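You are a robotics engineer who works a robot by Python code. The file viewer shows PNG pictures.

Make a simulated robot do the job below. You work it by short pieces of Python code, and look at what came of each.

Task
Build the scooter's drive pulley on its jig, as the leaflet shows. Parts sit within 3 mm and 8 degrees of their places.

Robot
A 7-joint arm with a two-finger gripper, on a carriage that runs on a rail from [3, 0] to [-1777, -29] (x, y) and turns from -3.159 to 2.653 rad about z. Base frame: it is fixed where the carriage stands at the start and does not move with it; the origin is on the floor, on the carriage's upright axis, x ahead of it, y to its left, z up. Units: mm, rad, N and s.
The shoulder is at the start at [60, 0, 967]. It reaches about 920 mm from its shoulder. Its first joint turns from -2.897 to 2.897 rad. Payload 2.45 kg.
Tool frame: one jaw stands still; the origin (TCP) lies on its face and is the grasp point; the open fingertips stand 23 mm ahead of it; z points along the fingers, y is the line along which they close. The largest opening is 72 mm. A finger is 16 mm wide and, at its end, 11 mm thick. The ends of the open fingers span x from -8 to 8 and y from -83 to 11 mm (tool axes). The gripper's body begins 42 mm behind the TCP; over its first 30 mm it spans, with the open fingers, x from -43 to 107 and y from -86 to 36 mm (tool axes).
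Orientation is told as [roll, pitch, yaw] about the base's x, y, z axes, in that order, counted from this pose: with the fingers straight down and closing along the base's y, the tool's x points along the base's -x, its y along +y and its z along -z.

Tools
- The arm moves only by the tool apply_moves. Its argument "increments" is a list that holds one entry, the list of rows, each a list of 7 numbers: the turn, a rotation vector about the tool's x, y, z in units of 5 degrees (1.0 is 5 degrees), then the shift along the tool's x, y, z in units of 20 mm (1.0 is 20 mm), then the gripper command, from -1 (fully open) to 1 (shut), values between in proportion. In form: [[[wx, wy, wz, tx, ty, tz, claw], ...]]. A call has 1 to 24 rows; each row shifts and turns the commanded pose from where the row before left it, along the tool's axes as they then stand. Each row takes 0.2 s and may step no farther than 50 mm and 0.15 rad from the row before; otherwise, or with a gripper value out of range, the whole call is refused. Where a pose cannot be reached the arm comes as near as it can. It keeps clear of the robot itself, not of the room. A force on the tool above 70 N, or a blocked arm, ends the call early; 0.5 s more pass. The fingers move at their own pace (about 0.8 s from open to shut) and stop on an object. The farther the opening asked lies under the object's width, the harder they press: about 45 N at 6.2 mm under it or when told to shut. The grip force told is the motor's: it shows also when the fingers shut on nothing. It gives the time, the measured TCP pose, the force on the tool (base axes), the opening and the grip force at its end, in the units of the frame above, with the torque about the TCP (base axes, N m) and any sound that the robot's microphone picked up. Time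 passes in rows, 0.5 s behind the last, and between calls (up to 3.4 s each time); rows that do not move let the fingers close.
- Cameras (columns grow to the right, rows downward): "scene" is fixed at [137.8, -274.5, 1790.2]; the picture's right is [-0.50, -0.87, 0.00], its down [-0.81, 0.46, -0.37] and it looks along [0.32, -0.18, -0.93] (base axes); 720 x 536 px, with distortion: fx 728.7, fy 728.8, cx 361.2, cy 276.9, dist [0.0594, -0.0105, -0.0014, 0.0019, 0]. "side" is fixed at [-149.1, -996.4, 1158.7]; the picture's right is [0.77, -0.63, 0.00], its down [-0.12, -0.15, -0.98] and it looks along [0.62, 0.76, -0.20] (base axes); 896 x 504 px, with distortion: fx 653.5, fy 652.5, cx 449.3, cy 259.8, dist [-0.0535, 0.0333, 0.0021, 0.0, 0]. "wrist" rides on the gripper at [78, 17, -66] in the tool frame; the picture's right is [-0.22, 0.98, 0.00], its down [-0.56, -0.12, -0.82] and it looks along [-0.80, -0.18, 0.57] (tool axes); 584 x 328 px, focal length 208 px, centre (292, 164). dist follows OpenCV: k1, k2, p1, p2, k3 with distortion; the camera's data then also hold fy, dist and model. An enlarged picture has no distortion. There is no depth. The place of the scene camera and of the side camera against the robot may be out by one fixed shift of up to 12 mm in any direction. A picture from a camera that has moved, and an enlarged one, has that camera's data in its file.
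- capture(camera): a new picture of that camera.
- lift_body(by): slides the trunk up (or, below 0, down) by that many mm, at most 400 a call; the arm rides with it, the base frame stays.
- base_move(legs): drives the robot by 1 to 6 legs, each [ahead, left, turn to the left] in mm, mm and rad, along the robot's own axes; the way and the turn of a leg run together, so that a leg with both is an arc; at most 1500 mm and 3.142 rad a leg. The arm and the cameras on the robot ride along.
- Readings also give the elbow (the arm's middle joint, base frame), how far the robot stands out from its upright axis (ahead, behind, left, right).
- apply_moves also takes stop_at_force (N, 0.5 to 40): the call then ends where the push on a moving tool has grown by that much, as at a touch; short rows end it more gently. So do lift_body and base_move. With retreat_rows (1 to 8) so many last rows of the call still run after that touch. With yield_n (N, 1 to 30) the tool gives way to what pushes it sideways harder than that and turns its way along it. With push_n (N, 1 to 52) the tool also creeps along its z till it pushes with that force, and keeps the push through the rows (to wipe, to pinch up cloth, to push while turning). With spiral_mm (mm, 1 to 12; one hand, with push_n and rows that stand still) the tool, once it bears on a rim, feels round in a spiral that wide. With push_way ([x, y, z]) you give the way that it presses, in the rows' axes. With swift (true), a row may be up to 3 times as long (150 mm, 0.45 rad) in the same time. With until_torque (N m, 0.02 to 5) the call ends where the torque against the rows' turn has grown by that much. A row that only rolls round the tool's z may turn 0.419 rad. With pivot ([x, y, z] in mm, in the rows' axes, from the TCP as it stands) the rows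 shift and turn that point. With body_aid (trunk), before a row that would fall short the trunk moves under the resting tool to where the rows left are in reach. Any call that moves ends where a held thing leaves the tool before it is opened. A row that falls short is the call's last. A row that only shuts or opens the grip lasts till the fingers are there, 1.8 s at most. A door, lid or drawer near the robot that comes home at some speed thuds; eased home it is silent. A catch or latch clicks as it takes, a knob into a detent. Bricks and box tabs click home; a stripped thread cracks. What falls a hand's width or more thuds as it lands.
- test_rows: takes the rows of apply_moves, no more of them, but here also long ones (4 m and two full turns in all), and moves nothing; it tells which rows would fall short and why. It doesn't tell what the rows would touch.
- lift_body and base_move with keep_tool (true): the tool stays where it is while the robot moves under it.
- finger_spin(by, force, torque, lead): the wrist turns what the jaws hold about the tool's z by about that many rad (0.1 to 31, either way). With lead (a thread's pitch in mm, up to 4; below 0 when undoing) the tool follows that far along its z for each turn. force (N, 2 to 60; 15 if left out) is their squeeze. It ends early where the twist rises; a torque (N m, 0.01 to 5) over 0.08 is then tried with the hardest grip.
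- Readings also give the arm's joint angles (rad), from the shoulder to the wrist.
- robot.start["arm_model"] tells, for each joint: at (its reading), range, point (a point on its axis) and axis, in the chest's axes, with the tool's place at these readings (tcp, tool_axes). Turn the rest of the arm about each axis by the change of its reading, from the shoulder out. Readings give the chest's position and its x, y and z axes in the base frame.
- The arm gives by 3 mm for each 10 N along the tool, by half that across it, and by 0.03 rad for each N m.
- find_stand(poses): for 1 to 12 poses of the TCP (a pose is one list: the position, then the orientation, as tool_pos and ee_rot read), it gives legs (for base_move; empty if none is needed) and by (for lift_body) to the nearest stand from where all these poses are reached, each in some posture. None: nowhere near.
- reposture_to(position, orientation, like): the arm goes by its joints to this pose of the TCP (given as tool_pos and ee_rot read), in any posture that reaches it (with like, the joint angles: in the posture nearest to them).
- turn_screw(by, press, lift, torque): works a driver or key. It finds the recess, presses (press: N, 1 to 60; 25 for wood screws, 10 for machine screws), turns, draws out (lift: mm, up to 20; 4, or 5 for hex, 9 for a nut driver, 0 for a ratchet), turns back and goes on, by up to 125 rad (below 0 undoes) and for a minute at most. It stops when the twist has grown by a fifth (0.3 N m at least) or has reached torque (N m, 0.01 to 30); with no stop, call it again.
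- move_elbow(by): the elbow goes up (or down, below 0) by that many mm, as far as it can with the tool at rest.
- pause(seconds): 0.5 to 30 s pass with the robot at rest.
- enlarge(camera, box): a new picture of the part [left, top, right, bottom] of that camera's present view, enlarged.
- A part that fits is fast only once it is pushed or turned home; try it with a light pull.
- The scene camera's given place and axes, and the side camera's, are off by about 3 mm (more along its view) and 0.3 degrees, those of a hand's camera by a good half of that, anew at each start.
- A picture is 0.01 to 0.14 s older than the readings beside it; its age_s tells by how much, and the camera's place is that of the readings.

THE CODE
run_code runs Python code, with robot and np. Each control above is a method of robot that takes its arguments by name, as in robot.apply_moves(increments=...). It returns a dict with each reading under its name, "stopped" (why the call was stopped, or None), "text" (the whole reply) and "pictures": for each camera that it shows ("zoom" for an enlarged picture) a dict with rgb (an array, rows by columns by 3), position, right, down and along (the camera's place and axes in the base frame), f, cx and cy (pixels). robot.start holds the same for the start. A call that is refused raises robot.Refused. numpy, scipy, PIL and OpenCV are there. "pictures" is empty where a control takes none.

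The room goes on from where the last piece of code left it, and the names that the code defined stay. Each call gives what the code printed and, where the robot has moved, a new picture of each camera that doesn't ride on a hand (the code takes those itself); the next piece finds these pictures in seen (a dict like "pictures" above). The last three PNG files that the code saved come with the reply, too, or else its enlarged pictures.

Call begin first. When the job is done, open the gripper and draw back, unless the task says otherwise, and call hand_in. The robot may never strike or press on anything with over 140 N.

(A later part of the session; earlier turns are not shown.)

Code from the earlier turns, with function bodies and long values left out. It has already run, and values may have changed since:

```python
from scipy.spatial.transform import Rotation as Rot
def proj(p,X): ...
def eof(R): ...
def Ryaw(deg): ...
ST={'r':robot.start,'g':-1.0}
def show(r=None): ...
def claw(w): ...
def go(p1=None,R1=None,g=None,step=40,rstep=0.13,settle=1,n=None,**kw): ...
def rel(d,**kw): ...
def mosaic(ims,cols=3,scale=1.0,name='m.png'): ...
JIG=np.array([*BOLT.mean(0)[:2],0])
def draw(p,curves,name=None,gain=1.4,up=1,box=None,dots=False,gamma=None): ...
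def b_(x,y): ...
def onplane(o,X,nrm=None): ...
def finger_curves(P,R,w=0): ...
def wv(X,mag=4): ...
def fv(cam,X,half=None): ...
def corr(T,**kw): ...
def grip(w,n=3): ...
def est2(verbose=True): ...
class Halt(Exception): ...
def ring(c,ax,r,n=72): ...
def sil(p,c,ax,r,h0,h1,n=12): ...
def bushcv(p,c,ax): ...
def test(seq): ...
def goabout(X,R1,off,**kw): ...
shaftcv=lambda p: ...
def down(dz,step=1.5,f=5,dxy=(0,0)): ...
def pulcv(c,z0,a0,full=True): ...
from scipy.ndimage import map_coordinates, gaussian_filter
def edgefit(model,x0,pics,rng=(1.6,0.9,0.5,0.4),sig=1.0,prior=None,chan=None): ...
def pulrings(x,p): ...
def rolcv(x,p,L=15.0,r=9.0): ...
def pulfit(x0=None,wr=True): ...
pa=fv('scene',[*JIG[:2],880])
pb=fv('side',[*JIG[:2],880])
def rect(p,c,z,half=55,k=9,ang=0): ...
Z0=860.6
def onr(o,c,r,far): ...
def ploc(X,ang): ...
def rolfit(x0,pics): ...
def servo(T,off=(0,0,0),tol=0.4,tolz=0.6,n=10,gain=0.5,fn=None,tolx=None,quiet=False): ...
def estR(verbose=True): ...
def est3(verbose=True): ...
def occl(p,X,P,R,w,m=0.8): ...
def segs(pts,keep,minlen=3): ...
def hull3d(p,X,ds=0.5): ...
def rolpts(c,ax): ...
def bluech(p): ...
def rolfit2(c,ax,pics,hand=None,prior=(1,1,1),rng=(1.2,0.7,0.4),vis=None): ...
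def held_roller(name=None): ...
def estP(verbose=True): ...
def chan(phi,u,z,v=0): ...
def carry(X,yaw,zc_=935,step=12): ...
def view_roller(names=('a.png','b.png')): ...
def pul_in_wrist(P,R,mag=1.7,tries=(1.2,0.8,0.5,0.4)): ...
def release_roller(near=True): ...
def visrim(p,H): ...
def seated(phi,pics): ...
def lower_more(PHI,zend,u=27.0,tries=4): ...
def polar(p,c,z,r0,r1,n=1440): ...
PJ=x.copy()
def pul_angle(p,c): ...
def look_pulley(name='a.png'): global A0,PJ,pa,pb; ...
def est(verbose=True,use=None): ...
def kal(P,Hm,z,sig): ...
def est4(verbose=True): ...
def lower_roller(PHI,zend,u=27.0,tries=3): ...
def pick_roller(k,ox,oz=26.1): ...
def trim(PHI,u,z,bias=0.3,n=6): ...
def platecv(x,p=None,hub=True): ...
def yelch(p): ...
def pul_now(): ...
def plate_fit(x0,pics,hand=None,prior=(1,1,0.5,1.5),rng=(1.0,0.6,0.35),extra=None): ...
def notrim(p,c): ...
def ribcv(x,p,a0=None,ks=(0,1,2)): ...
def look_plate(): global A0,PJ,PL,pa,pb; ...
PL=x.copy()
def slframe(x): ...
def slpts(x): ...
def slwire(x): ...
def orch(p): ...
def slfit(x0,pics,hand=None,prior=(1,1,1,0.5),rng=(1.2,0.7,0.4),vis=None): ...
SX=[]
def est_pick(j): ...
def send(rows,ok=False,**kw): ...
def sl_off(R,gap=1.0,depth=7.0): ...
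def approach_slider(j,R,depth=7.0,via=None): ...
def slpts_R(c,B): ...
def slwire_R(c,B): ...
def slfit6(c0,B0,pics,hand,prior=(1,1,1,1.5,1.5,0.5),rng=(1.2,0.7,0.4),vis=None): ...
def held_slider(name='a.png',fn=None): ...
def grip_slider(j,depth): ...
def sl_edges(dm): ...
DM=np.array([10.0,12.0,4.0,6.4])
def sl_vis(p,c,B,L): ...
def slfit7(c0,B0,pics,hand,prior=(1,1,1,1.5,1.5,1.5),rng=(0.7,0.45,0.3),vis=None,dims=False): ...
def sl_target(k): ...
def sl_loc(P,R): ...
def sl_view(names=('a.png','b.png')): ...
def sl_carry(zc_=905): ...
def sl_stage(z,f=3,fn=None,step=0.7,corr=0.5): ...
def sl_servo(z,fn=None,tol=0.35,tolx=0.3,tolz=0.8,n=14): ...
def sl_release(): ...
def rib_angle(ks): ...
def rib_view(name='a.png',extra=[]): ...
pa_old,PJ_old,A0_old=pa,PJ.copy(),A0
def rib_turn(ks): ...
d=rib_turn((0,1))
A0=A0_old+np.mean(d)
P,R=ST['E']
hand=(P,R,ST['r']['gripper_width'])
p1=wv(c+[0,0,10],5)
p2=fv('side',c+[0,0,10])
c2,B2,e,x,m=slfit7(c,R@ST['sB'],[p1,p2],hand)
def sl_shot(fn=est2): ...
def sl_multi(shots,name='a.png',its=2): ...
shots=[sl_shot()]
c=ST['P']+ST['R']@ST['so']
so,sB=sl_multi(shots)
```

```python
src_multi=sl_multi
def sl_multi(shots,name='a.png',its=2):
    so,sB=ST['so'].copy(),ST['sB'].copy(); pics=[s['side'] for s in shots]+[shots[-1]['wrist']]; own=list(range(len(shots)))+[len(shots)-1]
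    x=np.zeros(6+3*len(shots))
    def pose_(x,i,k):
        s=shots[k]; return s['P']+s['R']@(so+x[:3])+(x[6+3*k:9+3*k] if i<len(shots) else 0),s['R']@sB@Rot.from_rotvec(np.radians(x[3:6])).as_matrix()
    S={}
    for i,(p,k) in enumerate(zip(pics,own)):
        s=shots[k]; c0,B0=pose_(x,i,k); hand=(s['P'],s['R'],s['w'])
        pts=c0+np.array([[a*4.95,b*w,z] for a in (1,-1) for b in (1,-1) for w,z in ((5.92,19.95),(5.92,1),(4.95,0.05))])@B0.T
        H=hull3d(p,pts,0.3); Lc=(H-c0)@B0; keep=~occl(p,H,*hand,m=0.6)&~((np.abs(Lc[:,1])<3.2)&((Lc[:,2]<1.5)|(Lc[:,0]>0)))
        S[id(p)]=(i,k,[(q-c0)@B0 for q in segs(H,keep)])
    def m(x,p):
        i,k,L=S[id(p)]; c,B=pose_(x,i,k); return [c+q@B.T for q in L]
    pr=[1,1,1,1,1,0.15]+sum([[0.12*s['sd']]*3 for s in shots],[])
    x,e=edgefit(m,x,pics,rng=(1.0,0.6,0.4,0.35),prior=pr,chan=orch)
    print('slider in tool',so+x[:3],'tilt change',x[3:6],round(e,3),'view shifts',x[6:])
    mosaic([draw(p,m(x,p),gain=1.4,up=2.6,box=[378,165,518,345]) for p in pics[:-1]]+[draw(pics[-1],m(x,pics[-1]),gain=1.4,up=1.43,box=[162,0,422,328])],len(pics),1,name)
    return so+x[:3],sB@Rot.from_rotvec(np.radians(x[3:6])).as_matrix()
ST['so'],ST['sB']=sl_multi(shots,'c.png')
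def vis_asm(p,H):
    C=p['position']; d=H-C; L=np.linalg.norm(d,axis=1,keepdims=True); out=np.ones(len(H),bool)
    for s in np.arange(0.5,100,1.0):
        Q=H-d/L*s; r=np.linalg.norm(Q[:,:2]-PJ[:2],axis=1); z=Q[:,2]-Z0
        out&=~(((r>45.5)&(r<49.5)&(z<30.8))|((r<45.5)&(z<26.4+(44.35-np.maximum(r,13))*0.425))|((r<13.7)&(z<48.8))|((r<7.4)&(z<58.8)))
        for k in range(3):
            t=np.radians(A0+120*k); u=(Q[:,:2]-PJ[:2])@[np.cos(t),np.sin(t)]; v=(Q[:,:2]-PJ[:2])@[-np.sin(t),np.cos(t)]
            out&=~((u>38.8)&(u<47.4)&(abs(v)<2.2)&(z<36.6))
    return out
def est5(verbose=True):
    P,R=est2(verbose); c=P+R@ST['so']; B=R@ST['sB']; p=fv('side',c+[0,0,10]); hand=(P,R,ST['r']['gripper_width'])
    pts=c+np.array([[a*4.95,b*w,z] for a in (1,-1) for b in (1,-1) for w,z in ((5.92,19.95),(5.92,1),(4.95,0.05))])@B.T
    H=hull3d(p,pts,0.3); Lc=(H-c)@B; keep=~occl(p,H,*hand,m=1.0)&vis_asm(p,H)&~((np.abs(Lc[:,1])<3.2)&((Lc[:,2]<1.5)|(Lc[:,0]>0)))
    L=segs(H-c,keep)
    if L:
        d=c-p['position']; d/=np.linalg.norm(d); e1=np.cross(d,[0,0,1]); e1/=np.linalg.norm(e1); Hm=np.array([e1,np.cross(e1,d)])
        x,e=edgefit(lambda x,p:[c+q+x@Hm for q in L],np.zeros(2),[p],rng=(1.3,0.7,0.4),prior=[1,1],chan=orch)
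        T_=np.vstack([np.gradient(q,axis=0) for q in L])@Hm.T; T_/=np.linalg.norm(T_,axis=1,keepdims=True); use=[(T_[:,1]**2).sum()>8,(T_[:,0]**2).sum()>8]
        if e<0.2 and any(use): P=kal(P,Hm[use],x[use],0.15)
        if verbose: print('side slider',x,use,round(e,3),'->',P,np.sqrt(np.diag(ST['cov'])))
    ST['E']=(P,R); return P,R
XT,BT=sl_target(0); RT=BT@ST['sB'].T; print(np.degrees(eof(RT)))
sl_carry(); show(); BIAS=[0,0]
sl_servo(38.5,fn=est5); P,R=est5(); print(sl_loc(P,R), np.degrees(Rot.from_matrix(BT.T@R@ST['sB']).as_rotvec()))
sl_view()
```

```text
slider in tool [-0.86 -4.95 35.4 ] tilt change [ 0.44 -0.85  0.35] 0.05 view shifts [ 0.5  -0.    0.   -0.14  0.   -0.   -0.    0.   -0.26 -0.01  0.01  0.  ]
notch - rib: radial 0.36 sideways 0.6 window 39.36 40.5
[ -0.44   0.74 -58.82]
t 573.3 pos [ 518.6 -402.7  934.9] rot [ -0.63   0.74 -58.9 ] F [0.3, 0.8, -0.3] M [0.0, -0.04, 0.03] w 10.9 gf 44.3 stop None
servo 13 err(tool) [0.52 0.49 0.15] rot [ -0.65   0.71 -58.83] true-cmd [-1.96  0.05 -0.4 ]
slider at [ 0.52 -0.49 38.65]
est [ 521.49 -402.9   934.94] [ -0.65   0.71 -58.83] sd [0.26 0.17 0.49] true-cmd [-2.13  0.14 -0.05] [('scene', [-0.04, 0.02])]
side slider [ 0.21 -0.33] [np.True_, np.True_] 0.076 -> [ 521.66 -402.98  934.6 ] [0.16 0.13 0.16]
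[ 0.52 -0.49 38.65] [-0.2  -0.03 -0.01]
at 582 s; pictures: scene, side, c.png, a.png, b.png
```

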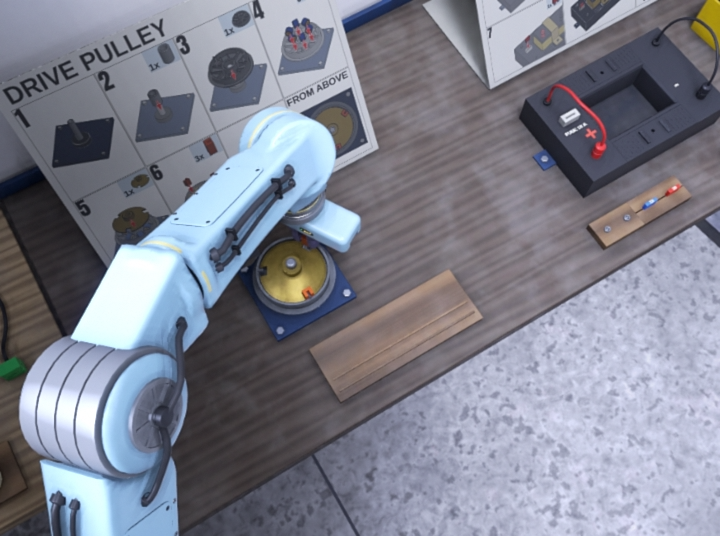

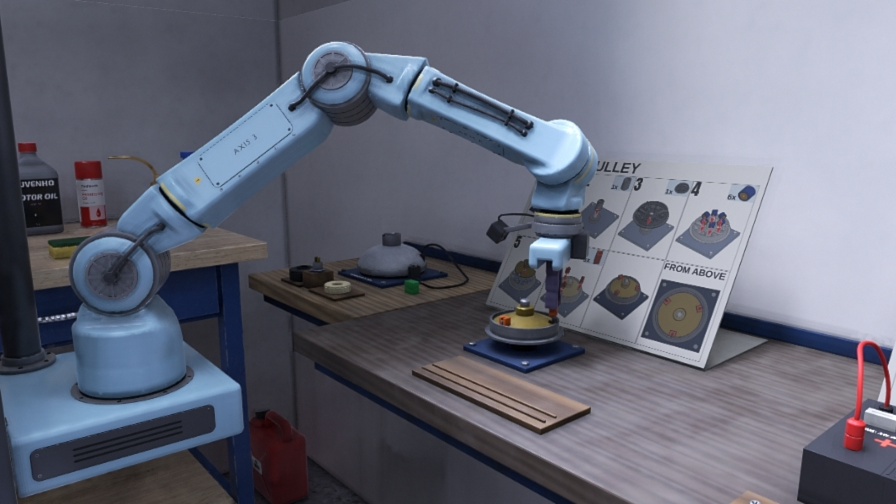

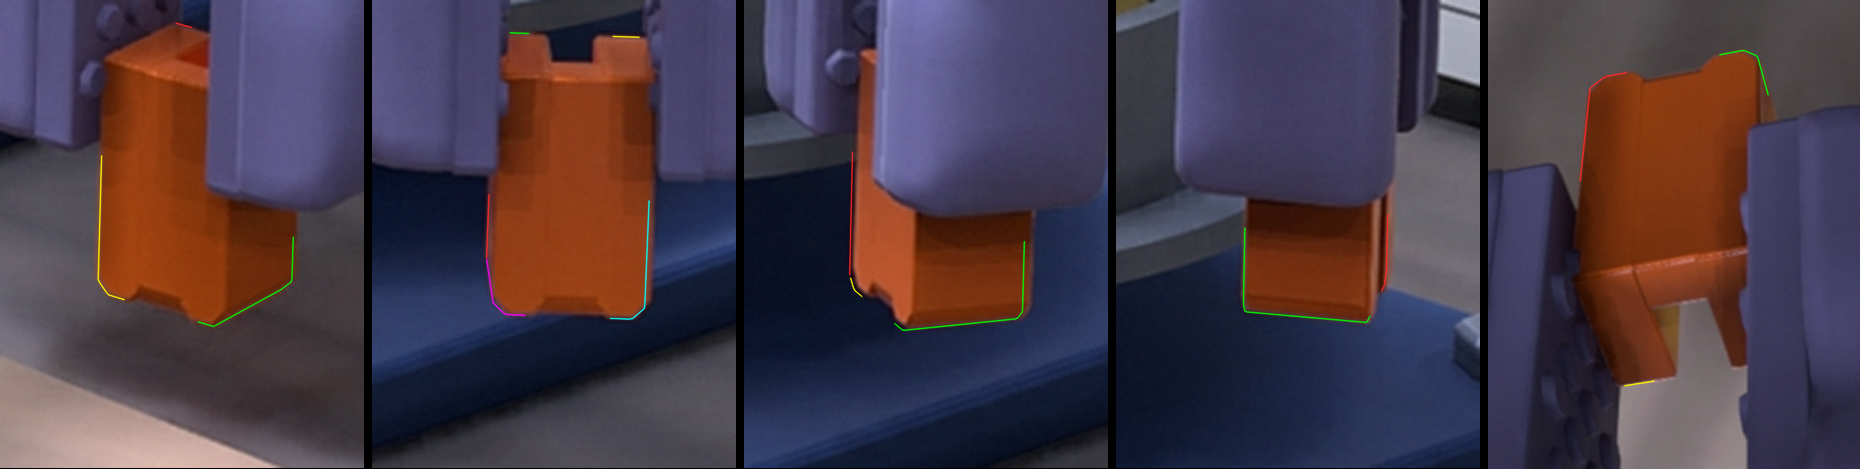

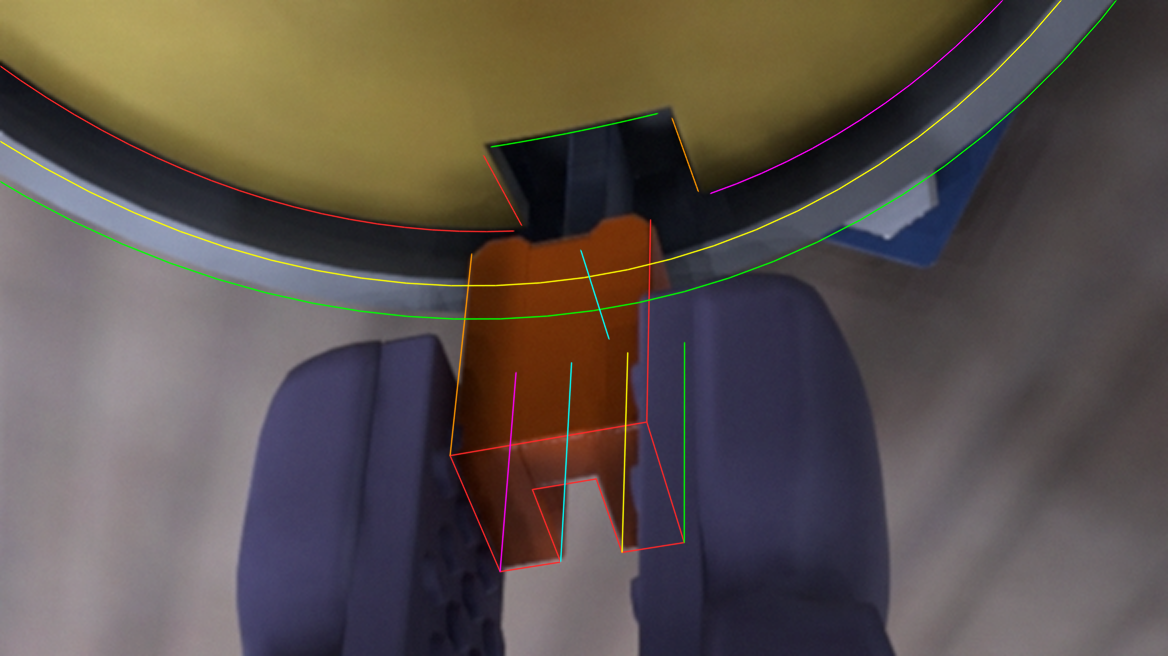

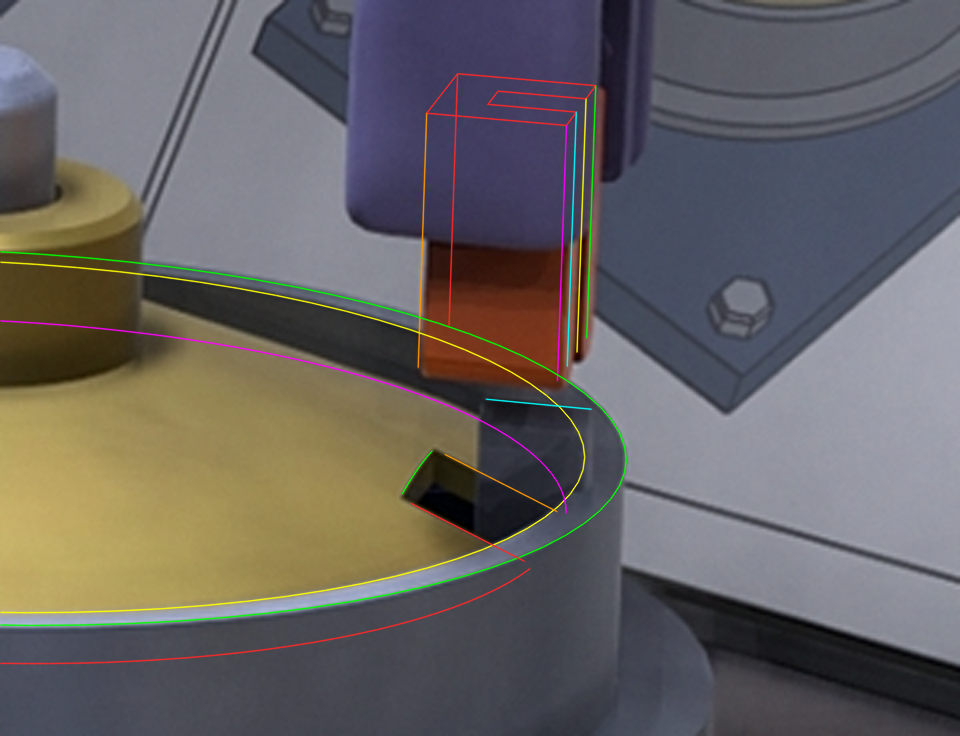

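```python
BIAS=[-0.4,0.0]
sl_servo(38.3,fn=est5,tol=0.5,tolx=0.35,tolz=1.0)
q,r=sl_stage(32.5,fn=est5)
sl_view()
```

```text
servo 8 err(tool) [ 0.25 -0.48  0.14] rot [ -0.64   0.73 -58.89] true-cmd [-2.08  0.38 -0.38]
slider at [-0.14  0.48 38.43]
mean F [-0.16, 0.08, 0.14]
t 590.4 pos [ 521.2 -402.   928.9] rot [ -0.63   0.74 -58.9 ] F [-0.3, 0.1, 0.7] M [0.02, -0.02, 0.02] w 11.1 gf 45.2 stop None
slider at [-0.24  0.43 32.84]
at 590 s; pictures: scene, side, a.png, b.png
```

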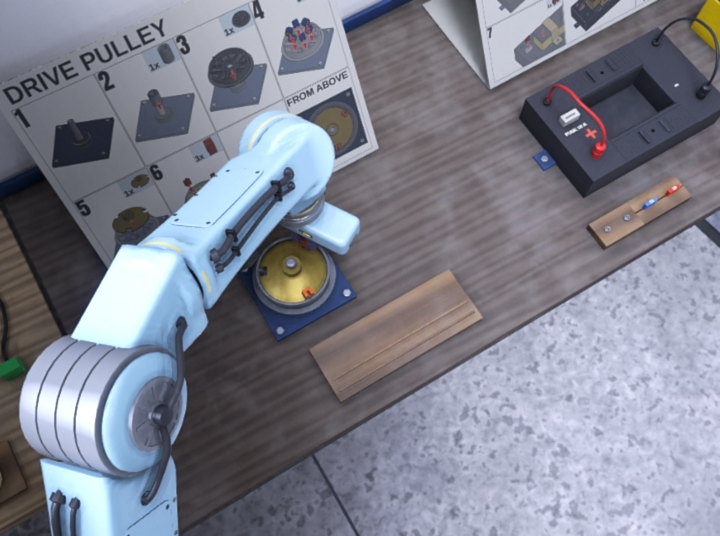

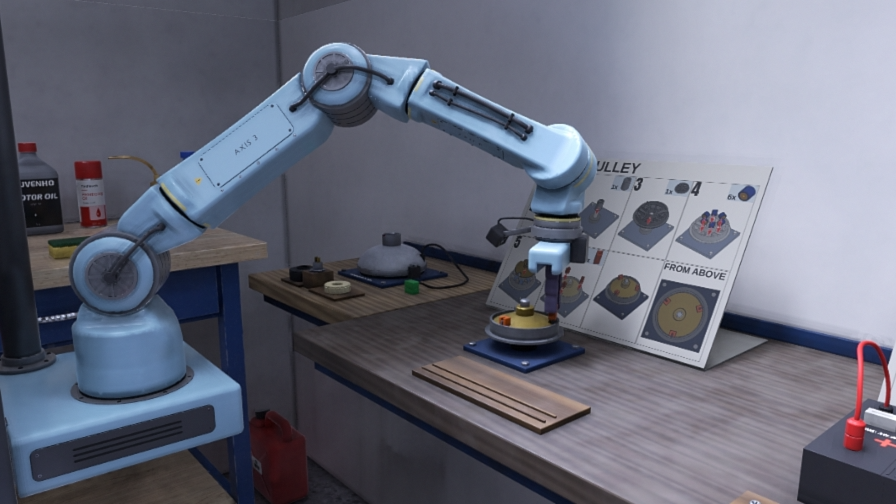

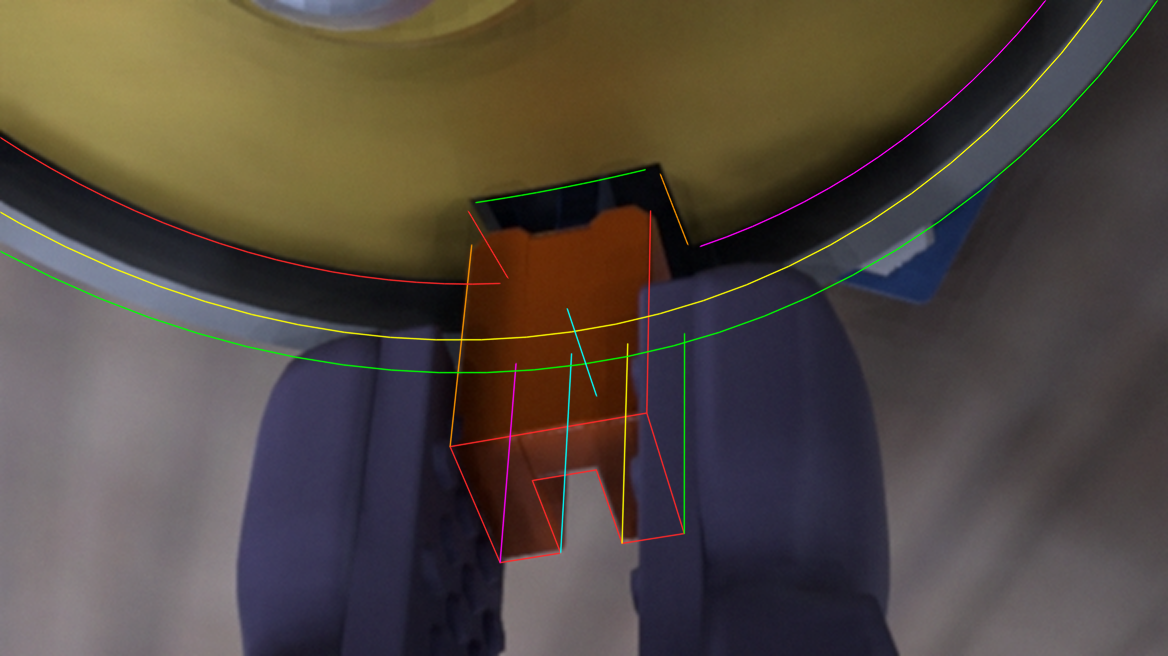

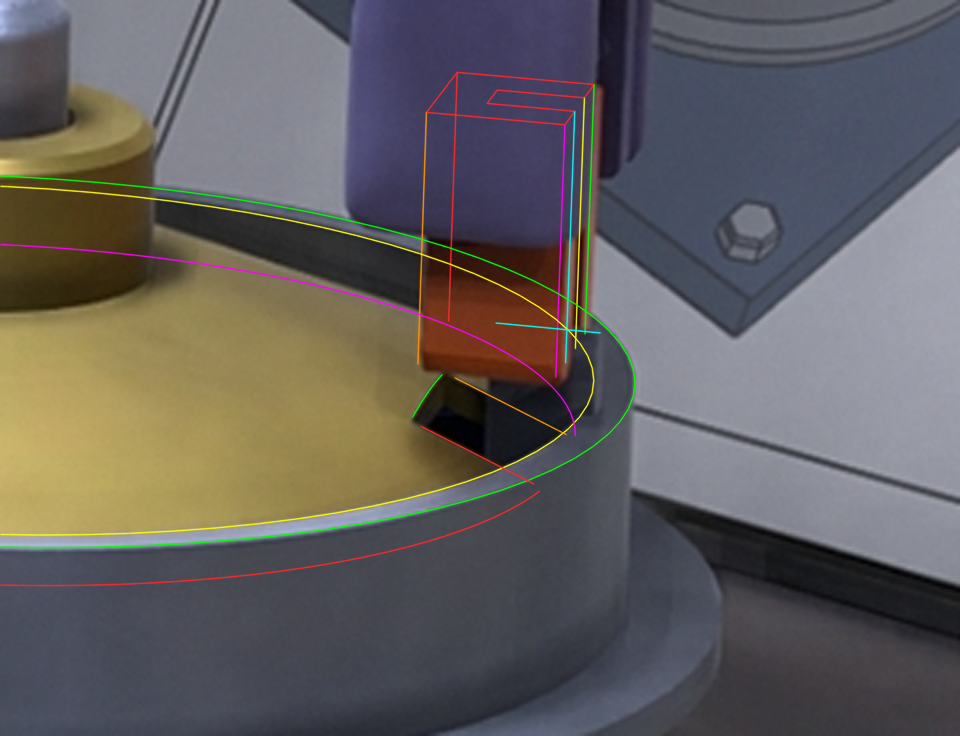

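```python
print(BIAS, XT, ST['P'])
q,r=sl_stage(27,fn=est5)
print(q, r.get('stopped'))
```

```text
[-0.4, 0.0] [ 517.45 -405.42  860.6 ] [ 523.96 -402.33  928.83]
mean F [-0.23, 0.03, 0.14]
t 592.8 pos [ 522.3 -402.6  923.8] rot [ -0.63   0.74 -58.9 ] F [-0.8, 0.3, -0.8] M [0.04, -0.03, -0.01] w 11.1 gf 44.5 stop None
slider at [-0.   0.3 27. ]
[-0.   0.3 27. ] None
at 593 s; pictures: scene, side, 3118_zoom.png, 3119_zoom.png, 3120_zoom.png
```

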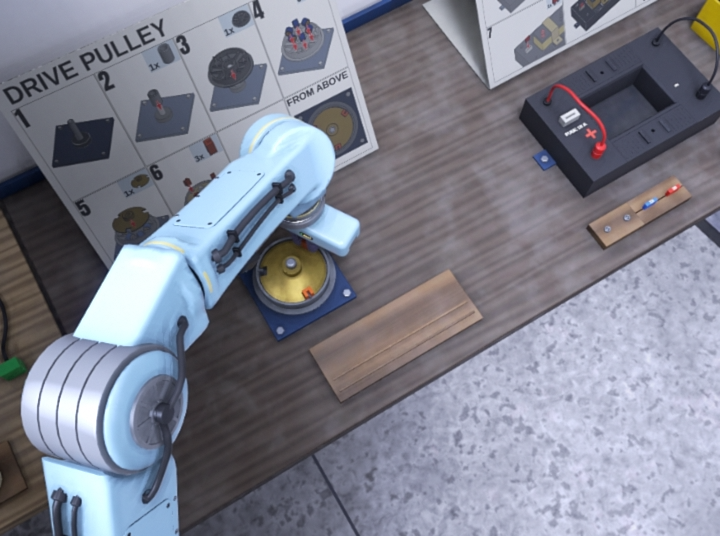

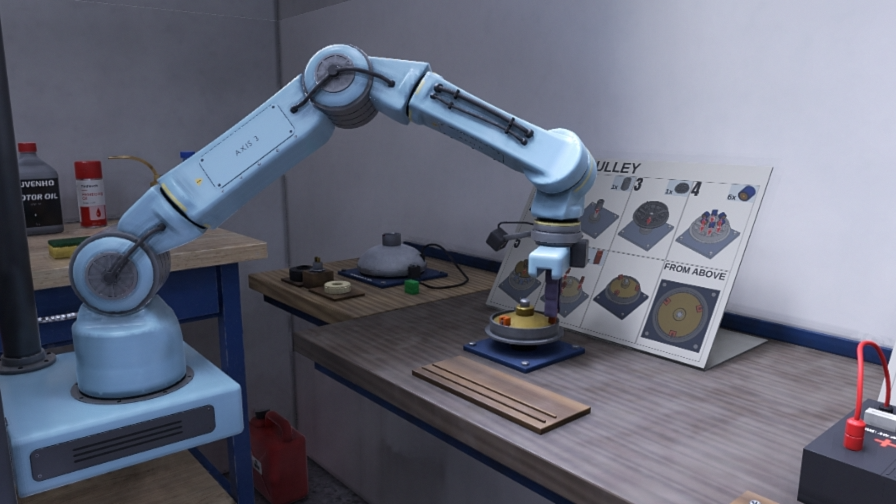

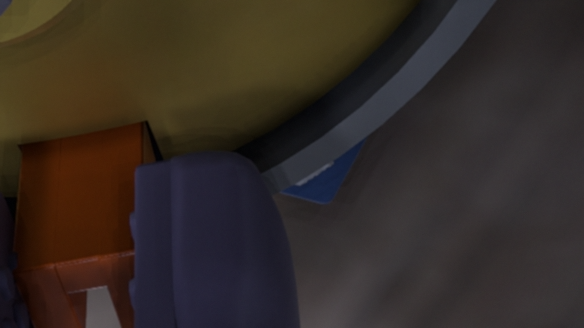

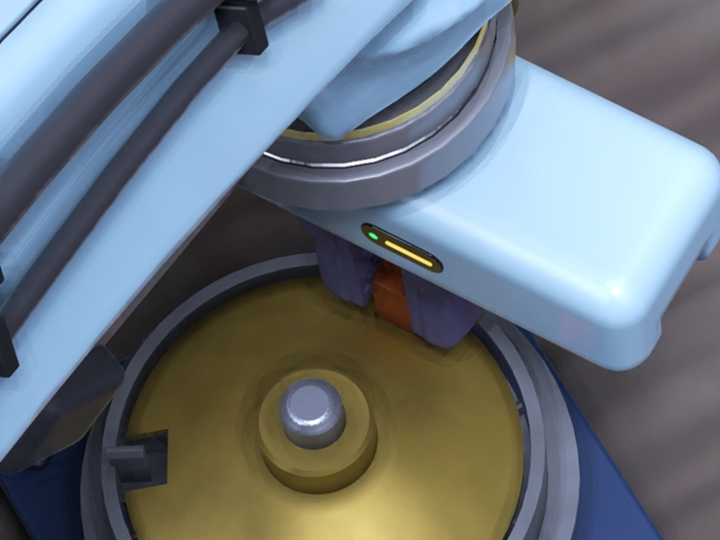

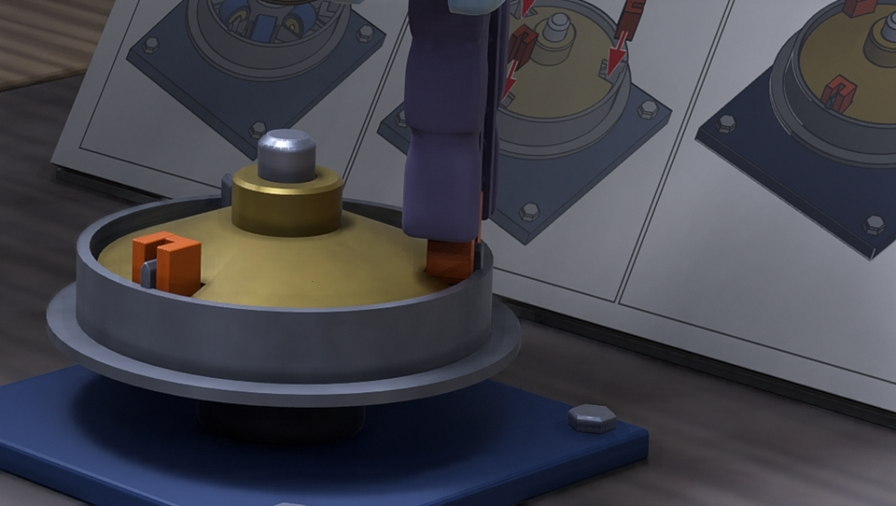

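```python
q,r=sl_stage(22.5,fn=est5)
print(q, r.get('stopped'))
if r.get('stopped') is None:
    q,r=sl_stage(18.0,step=0.5,fn=est5)
    print(q, r.get('stopped'))
```

```text
mean F [0.25, 0.83, -0.26]
t 594.8 pos [ 521.4 -402.2  919. ] rot [ -0.52   0.74 -58.9 ] F [0.4, 0.0, 0.5] M [0.01, -0.01, -0.01] w 10.8 gf 44.7 stop None
slider at [-0.31 -0.61 23.5 ]
[-0.31 -0.61 23.5 ] None
STOP: stopped in row 9: the force on the tool changed by as much as was asked; the commanded pose now lies on the row's line, as far along as the tool got
t 597.2 pos [ 522.1 -400.8  916.9] rot [ -0.63   0.74 -58.9 ] F [-0.1, -0.5, 1.4] M [0.02, 0.01, 0.02] w 11.0 gf 44.6 stop stopped in row 9: the force on the tool changed by as much as was asked; the commanded pose now lies on the row's line, as far along as the tool got
mean F None
t 597.2 pos [ 522.1 -400.8  916.9] rot [ -0.63   0.74 -58.9 ] F [-0.1, -0.5, 1.4] M [0.02, 0.01, 0.02] w 11.0 gf 44.6 stop stopped in row 9: the force on the tool changed by as much as was asked; the commanded pose now lies on the row's line, as far along as the tool got
slider at [-1.44  0.63 20.43]
[-1.44  0.63 20.43] stopped in row 9: the force on the tool changed by as much as was asked; the commanded pose now lies on the row's line, as far along as the tool got
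at 597 s; pictures: scene, side, 3131_zoom.png, 3132_zoom.png, 3133_zoom.png
```

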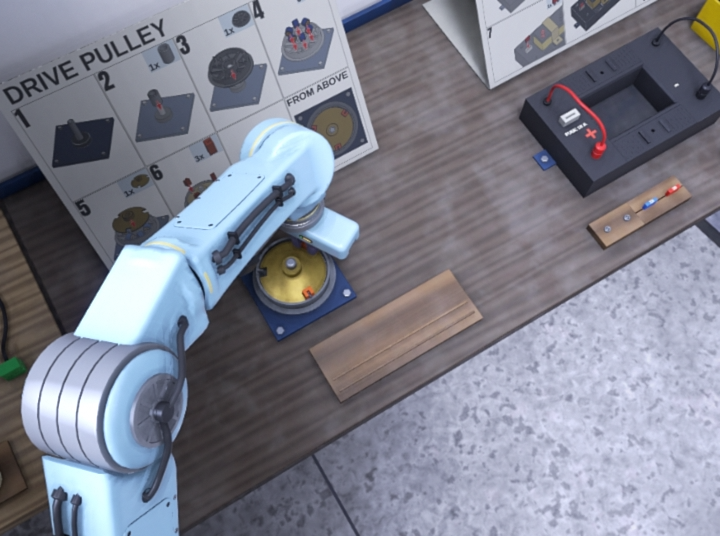

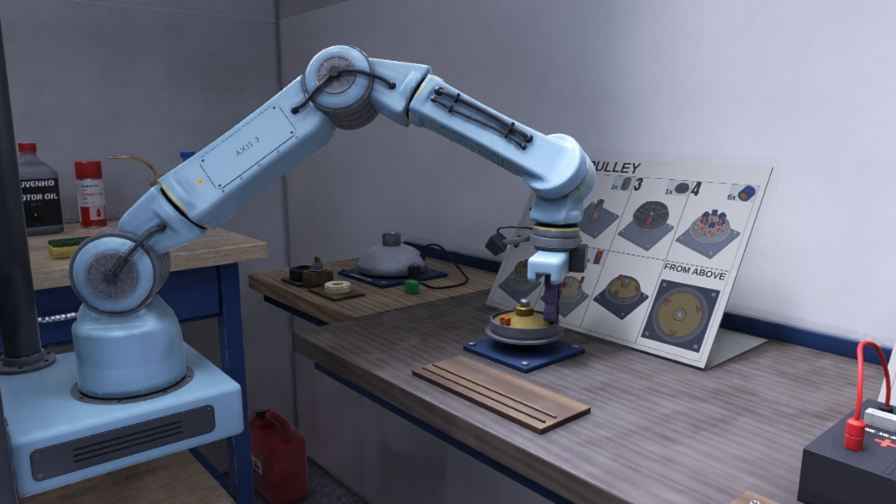

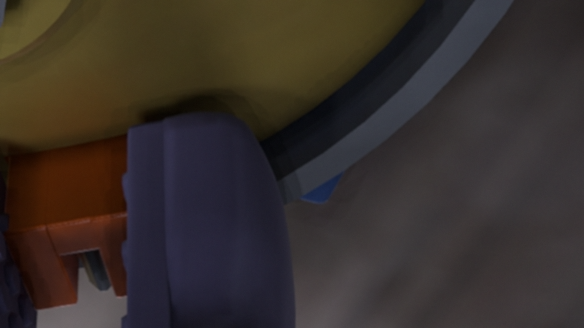

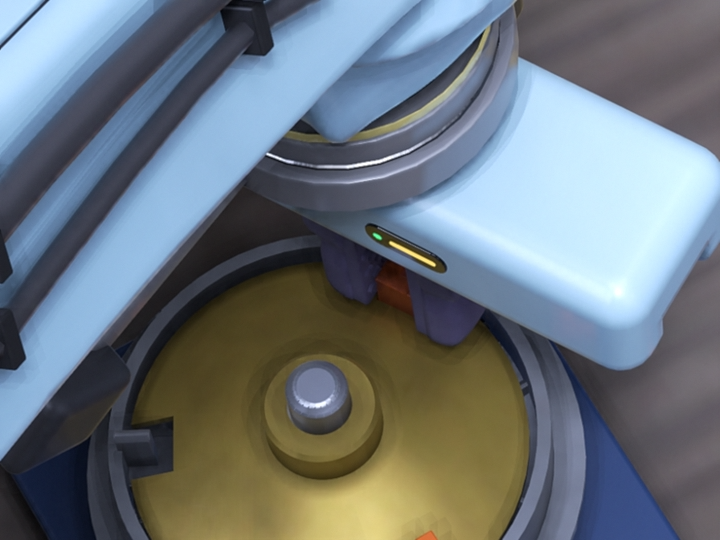

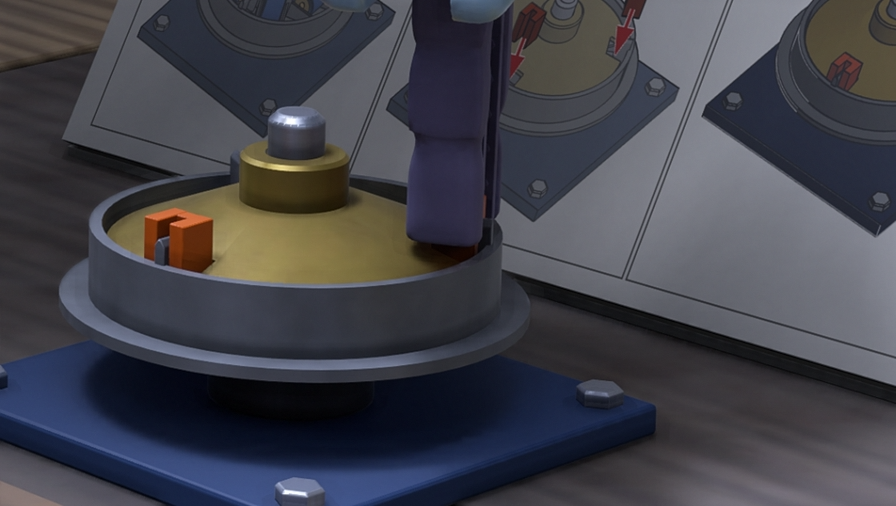

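```python
r=robot.pause(seconds=1.0); print(r['text'][:400])
P,R=est5(False); print(sl_loc(P,R))
sl_release()
go([345,-245,975],0.9,step=30,rstep=0.08)
look_plate()
d=rib_turn((1,)); print('rib turn',d, 'A0',A0)
```

```text
clock: 598.2
tool_pos: [522.1, -400.8, 916.9]
ee_rot: [-0.011, 0.013, -1.028]
wrist_force: [-0.2, 0.4, 0.0]
mean force: [0.08, -0.15, 0.48]
moment: [0.0, -0.02, -0.02]
gripper_width: 10.7
grasp_force: 45.3
joint angles: [0.456, 0.827, -0.478, 1.3, 0.007, 1.318, -0.312]
elbow: [340.5, -158.1, 1212.8]
trunk travel left (down, up): [-445.0, 145.0]
robot x, y, heading: [0.5, 1.5, -0.001]
stands out: [
[-1.43  0.62 20.43]
t 598.8 pos [ 522.3 -400.4  916.9] rot [ -0.63   0.74 -58.9 ] F [-0.2, -0.2, -0.1] M [0.01, 0.04, 0.0] w 18.3 gf 0.5 stop None
pulley [ 496.45 -371.71  860.6 ] 0.042
plate [ 496.47 -371.14  883.74  182.5 ] 0.065
rib turn [np.float64(0.22272608693112053)] A0 -58.46906695071834
at 605 s; pictures: scene, side, 3140_zoom.png, 3146_zoom.png, 3147_zoom.png
```

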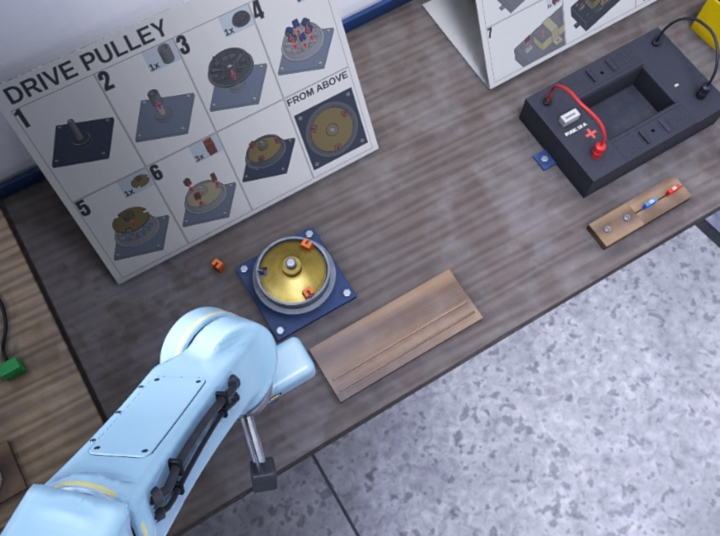

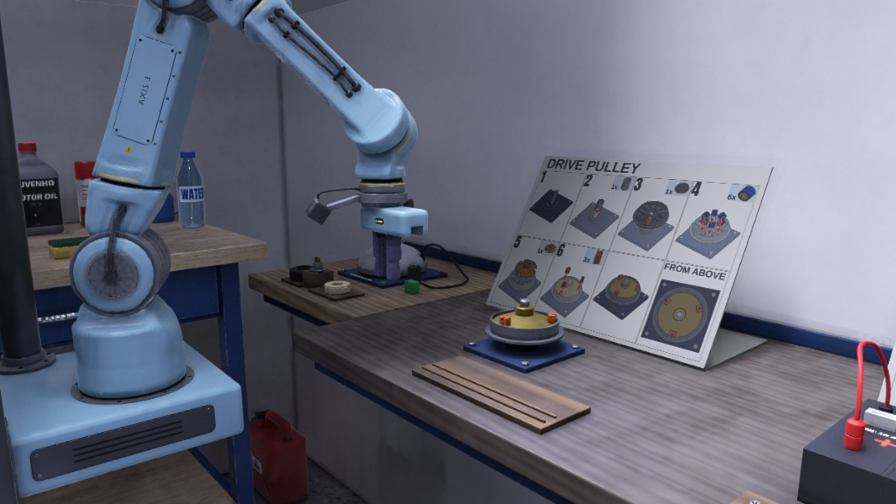

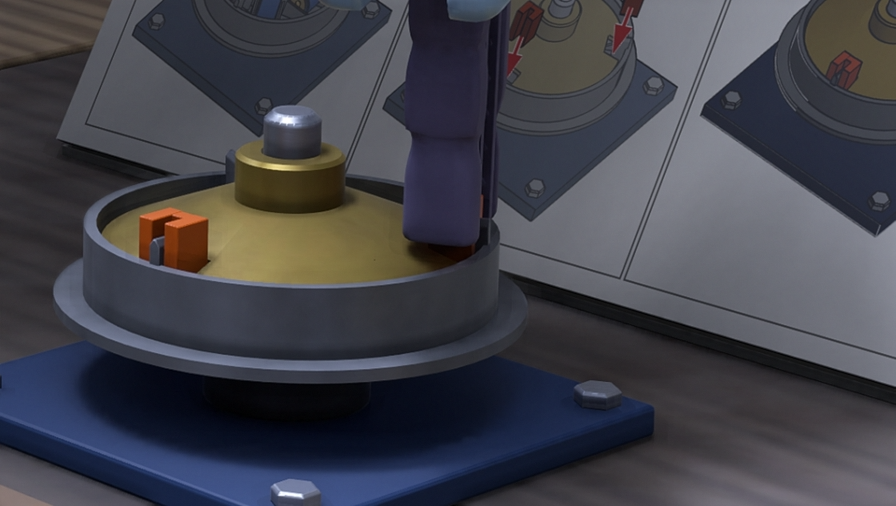

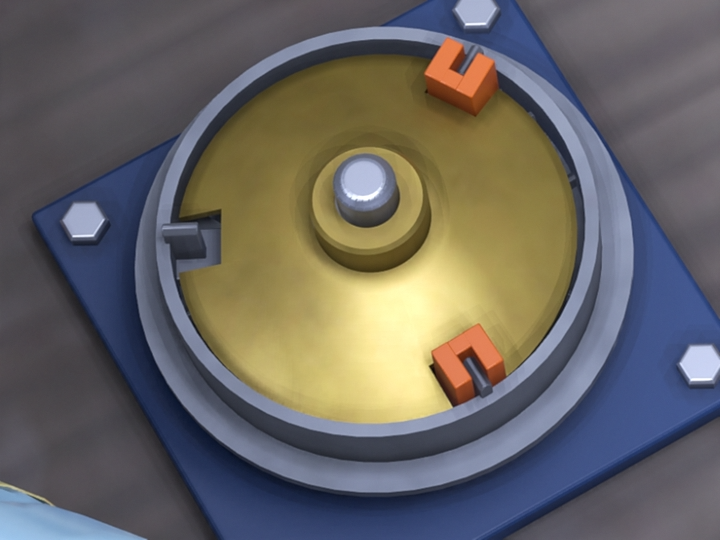

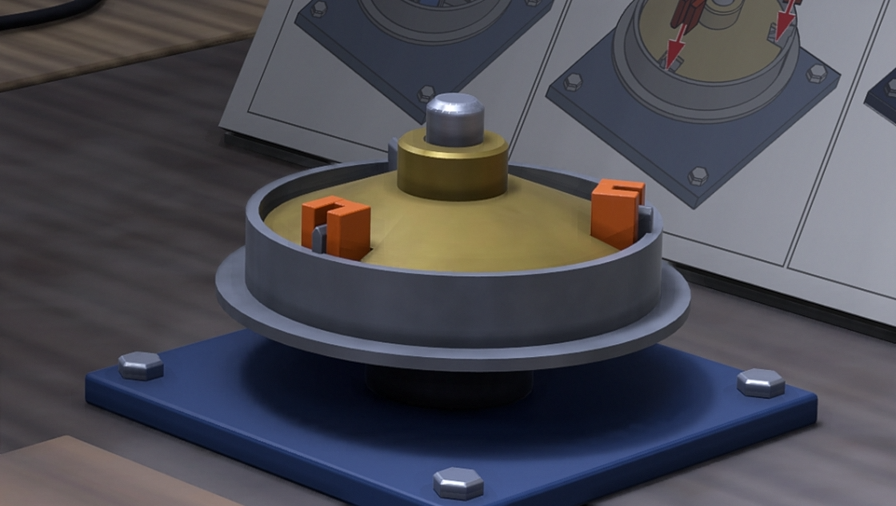

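```python
A0=A0+float(np.mean(d)); print(A0, PJ, PL)
print(SX)
rib_view()
```

```text
-58.246340863787225 [ 496.45 -371.71  860.6 ] [ 496.47 -371.14  883.74  182.5 ]
[array([ 425.57, -481.65,  840.5 ,    9.04]), array([ 570.37, -289.82,  840.65,  113.72]), array([ 394.96, -658.1 ,  840.25, -173.39])]
at 605 s; pictures: a.png
```

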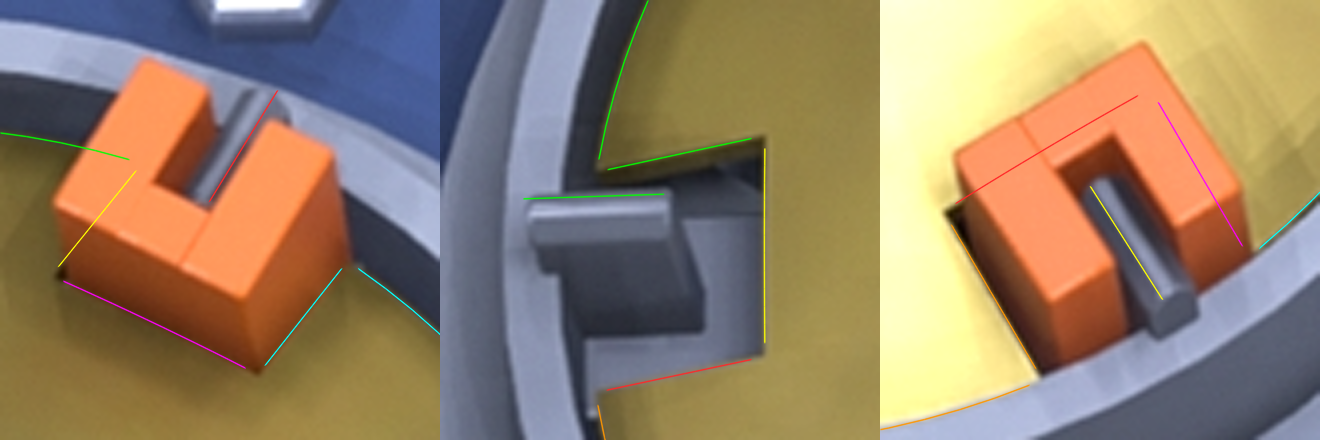

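```python
print(A0_old, PJ_old, d)
A0=A0_old+float(np.mean(d)); print(A0)
rib_view()
```

```text
-57.69624290397747 [ 496.77 -371.6   860.6 ] [np.float64(0.22272608693112053)]
-57.47351681704635
at 605 s; pictures: a.png
```

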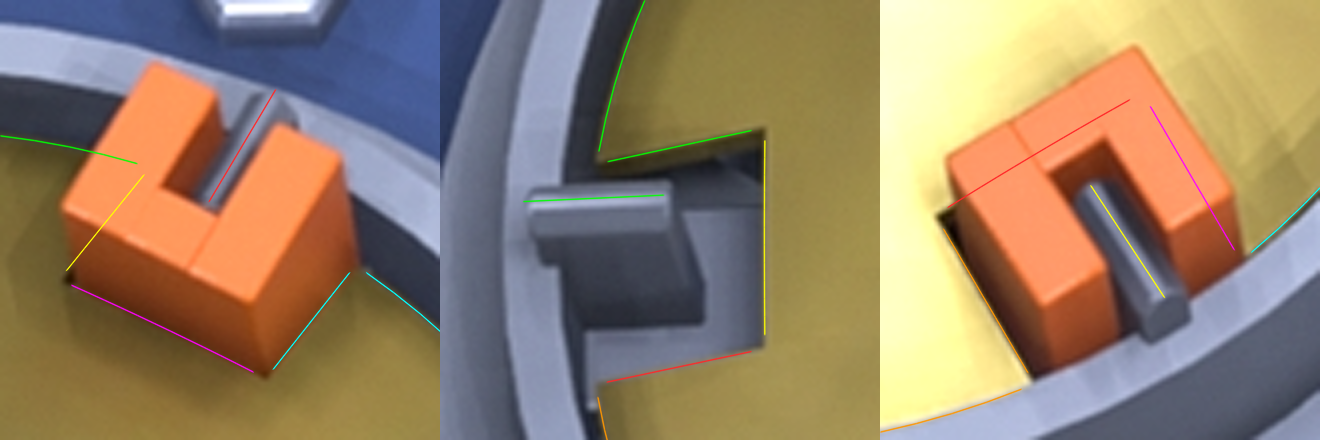

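```python
Rs=Ryaw(SX[1][3]-180)
off=sl_off(Rs,1.2,7.3); T=SX[1][:3]-Rs@off; print(T)
# clearance of the gripper body's corner to the shaft
for cx,cy in ((-43,-86),(-43,36),(107,-86),(107,36)):
    q=T+Rs@np.array([cx,cy,-42]); print(q.round(1), np.hypot(*(q[:2]-JIG[:2])).round(1))
print(Rs.T@(np.array([*JIG[:2],918.7])-T))
go([T[0],T[1],975],Rs,g=claw(19),step=25,rstep=0.08); show()
```

```text
[ 576.96 -286.93  875.95]
[ 515.5 -360.9  918. ] 21.4
[ 627.2 -311.8  918. ] 143.3
[ 455.2 -223.6  918. ] 153.6
[ 566.9 -174.5  918. ] 209.0
[ -45.13 -107.31  -42.75]
t 609.1 pos [ 574.8 -286.   975.4] rot [ -0.11   0.   -66.18] F [0.4, -0.3, -0.7] M [0.0, 0.01, 0.01] w 18.7 gf 0.0 stop None
at 609 s; pictures: scene, side
```

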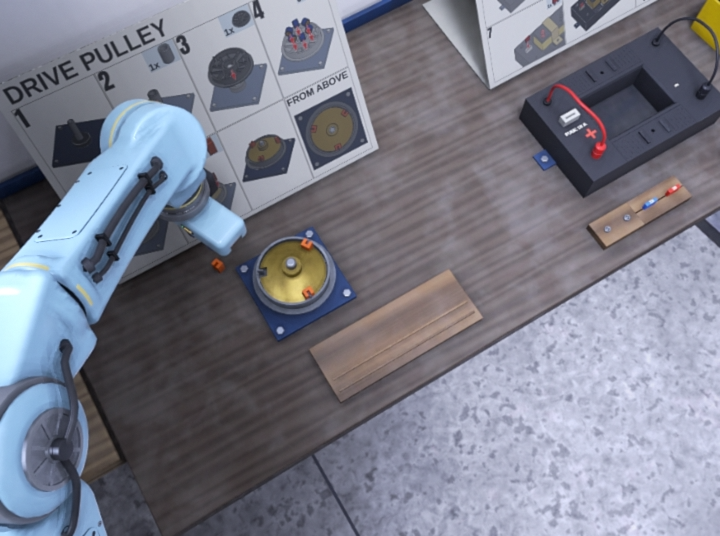

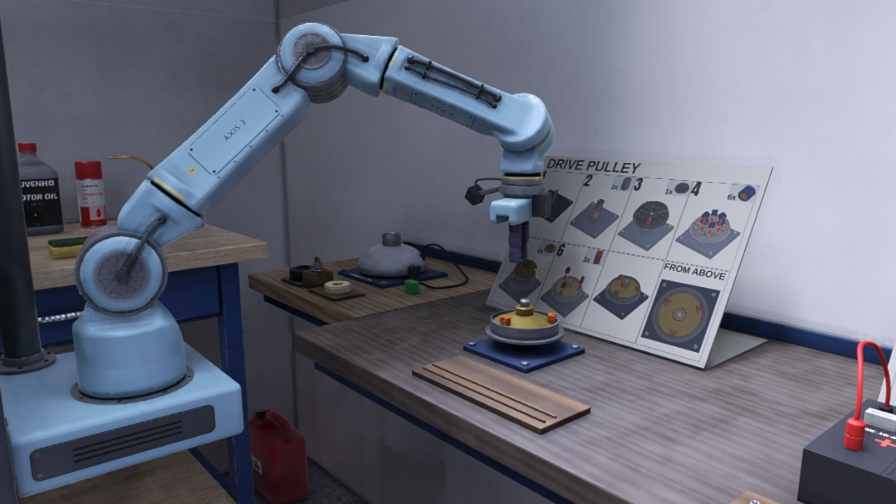

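```python
approach_slider(1,Rs,7.3)
```

```text
servo 1 err(tool) [0.57 0.46 0.89] rot [ -0.08   0.03 -66.17] true-cmd [-2.83 -0.75 -0.81]
est [ 576.98 -287.47  888.18] [ -0.08   0.03 -66.17] sd [0.28 0.16 0.49] true-cmd [-2.67 -0.61 -1.46] [('scene', [-0.06, 0.01])]
wrist slider [0.1  0.75] 0.09 -> [ 576.8  -287.62  888.91] [0.13 0.14 0.24]
at 613 s; pictures: scene, side, a.png
```

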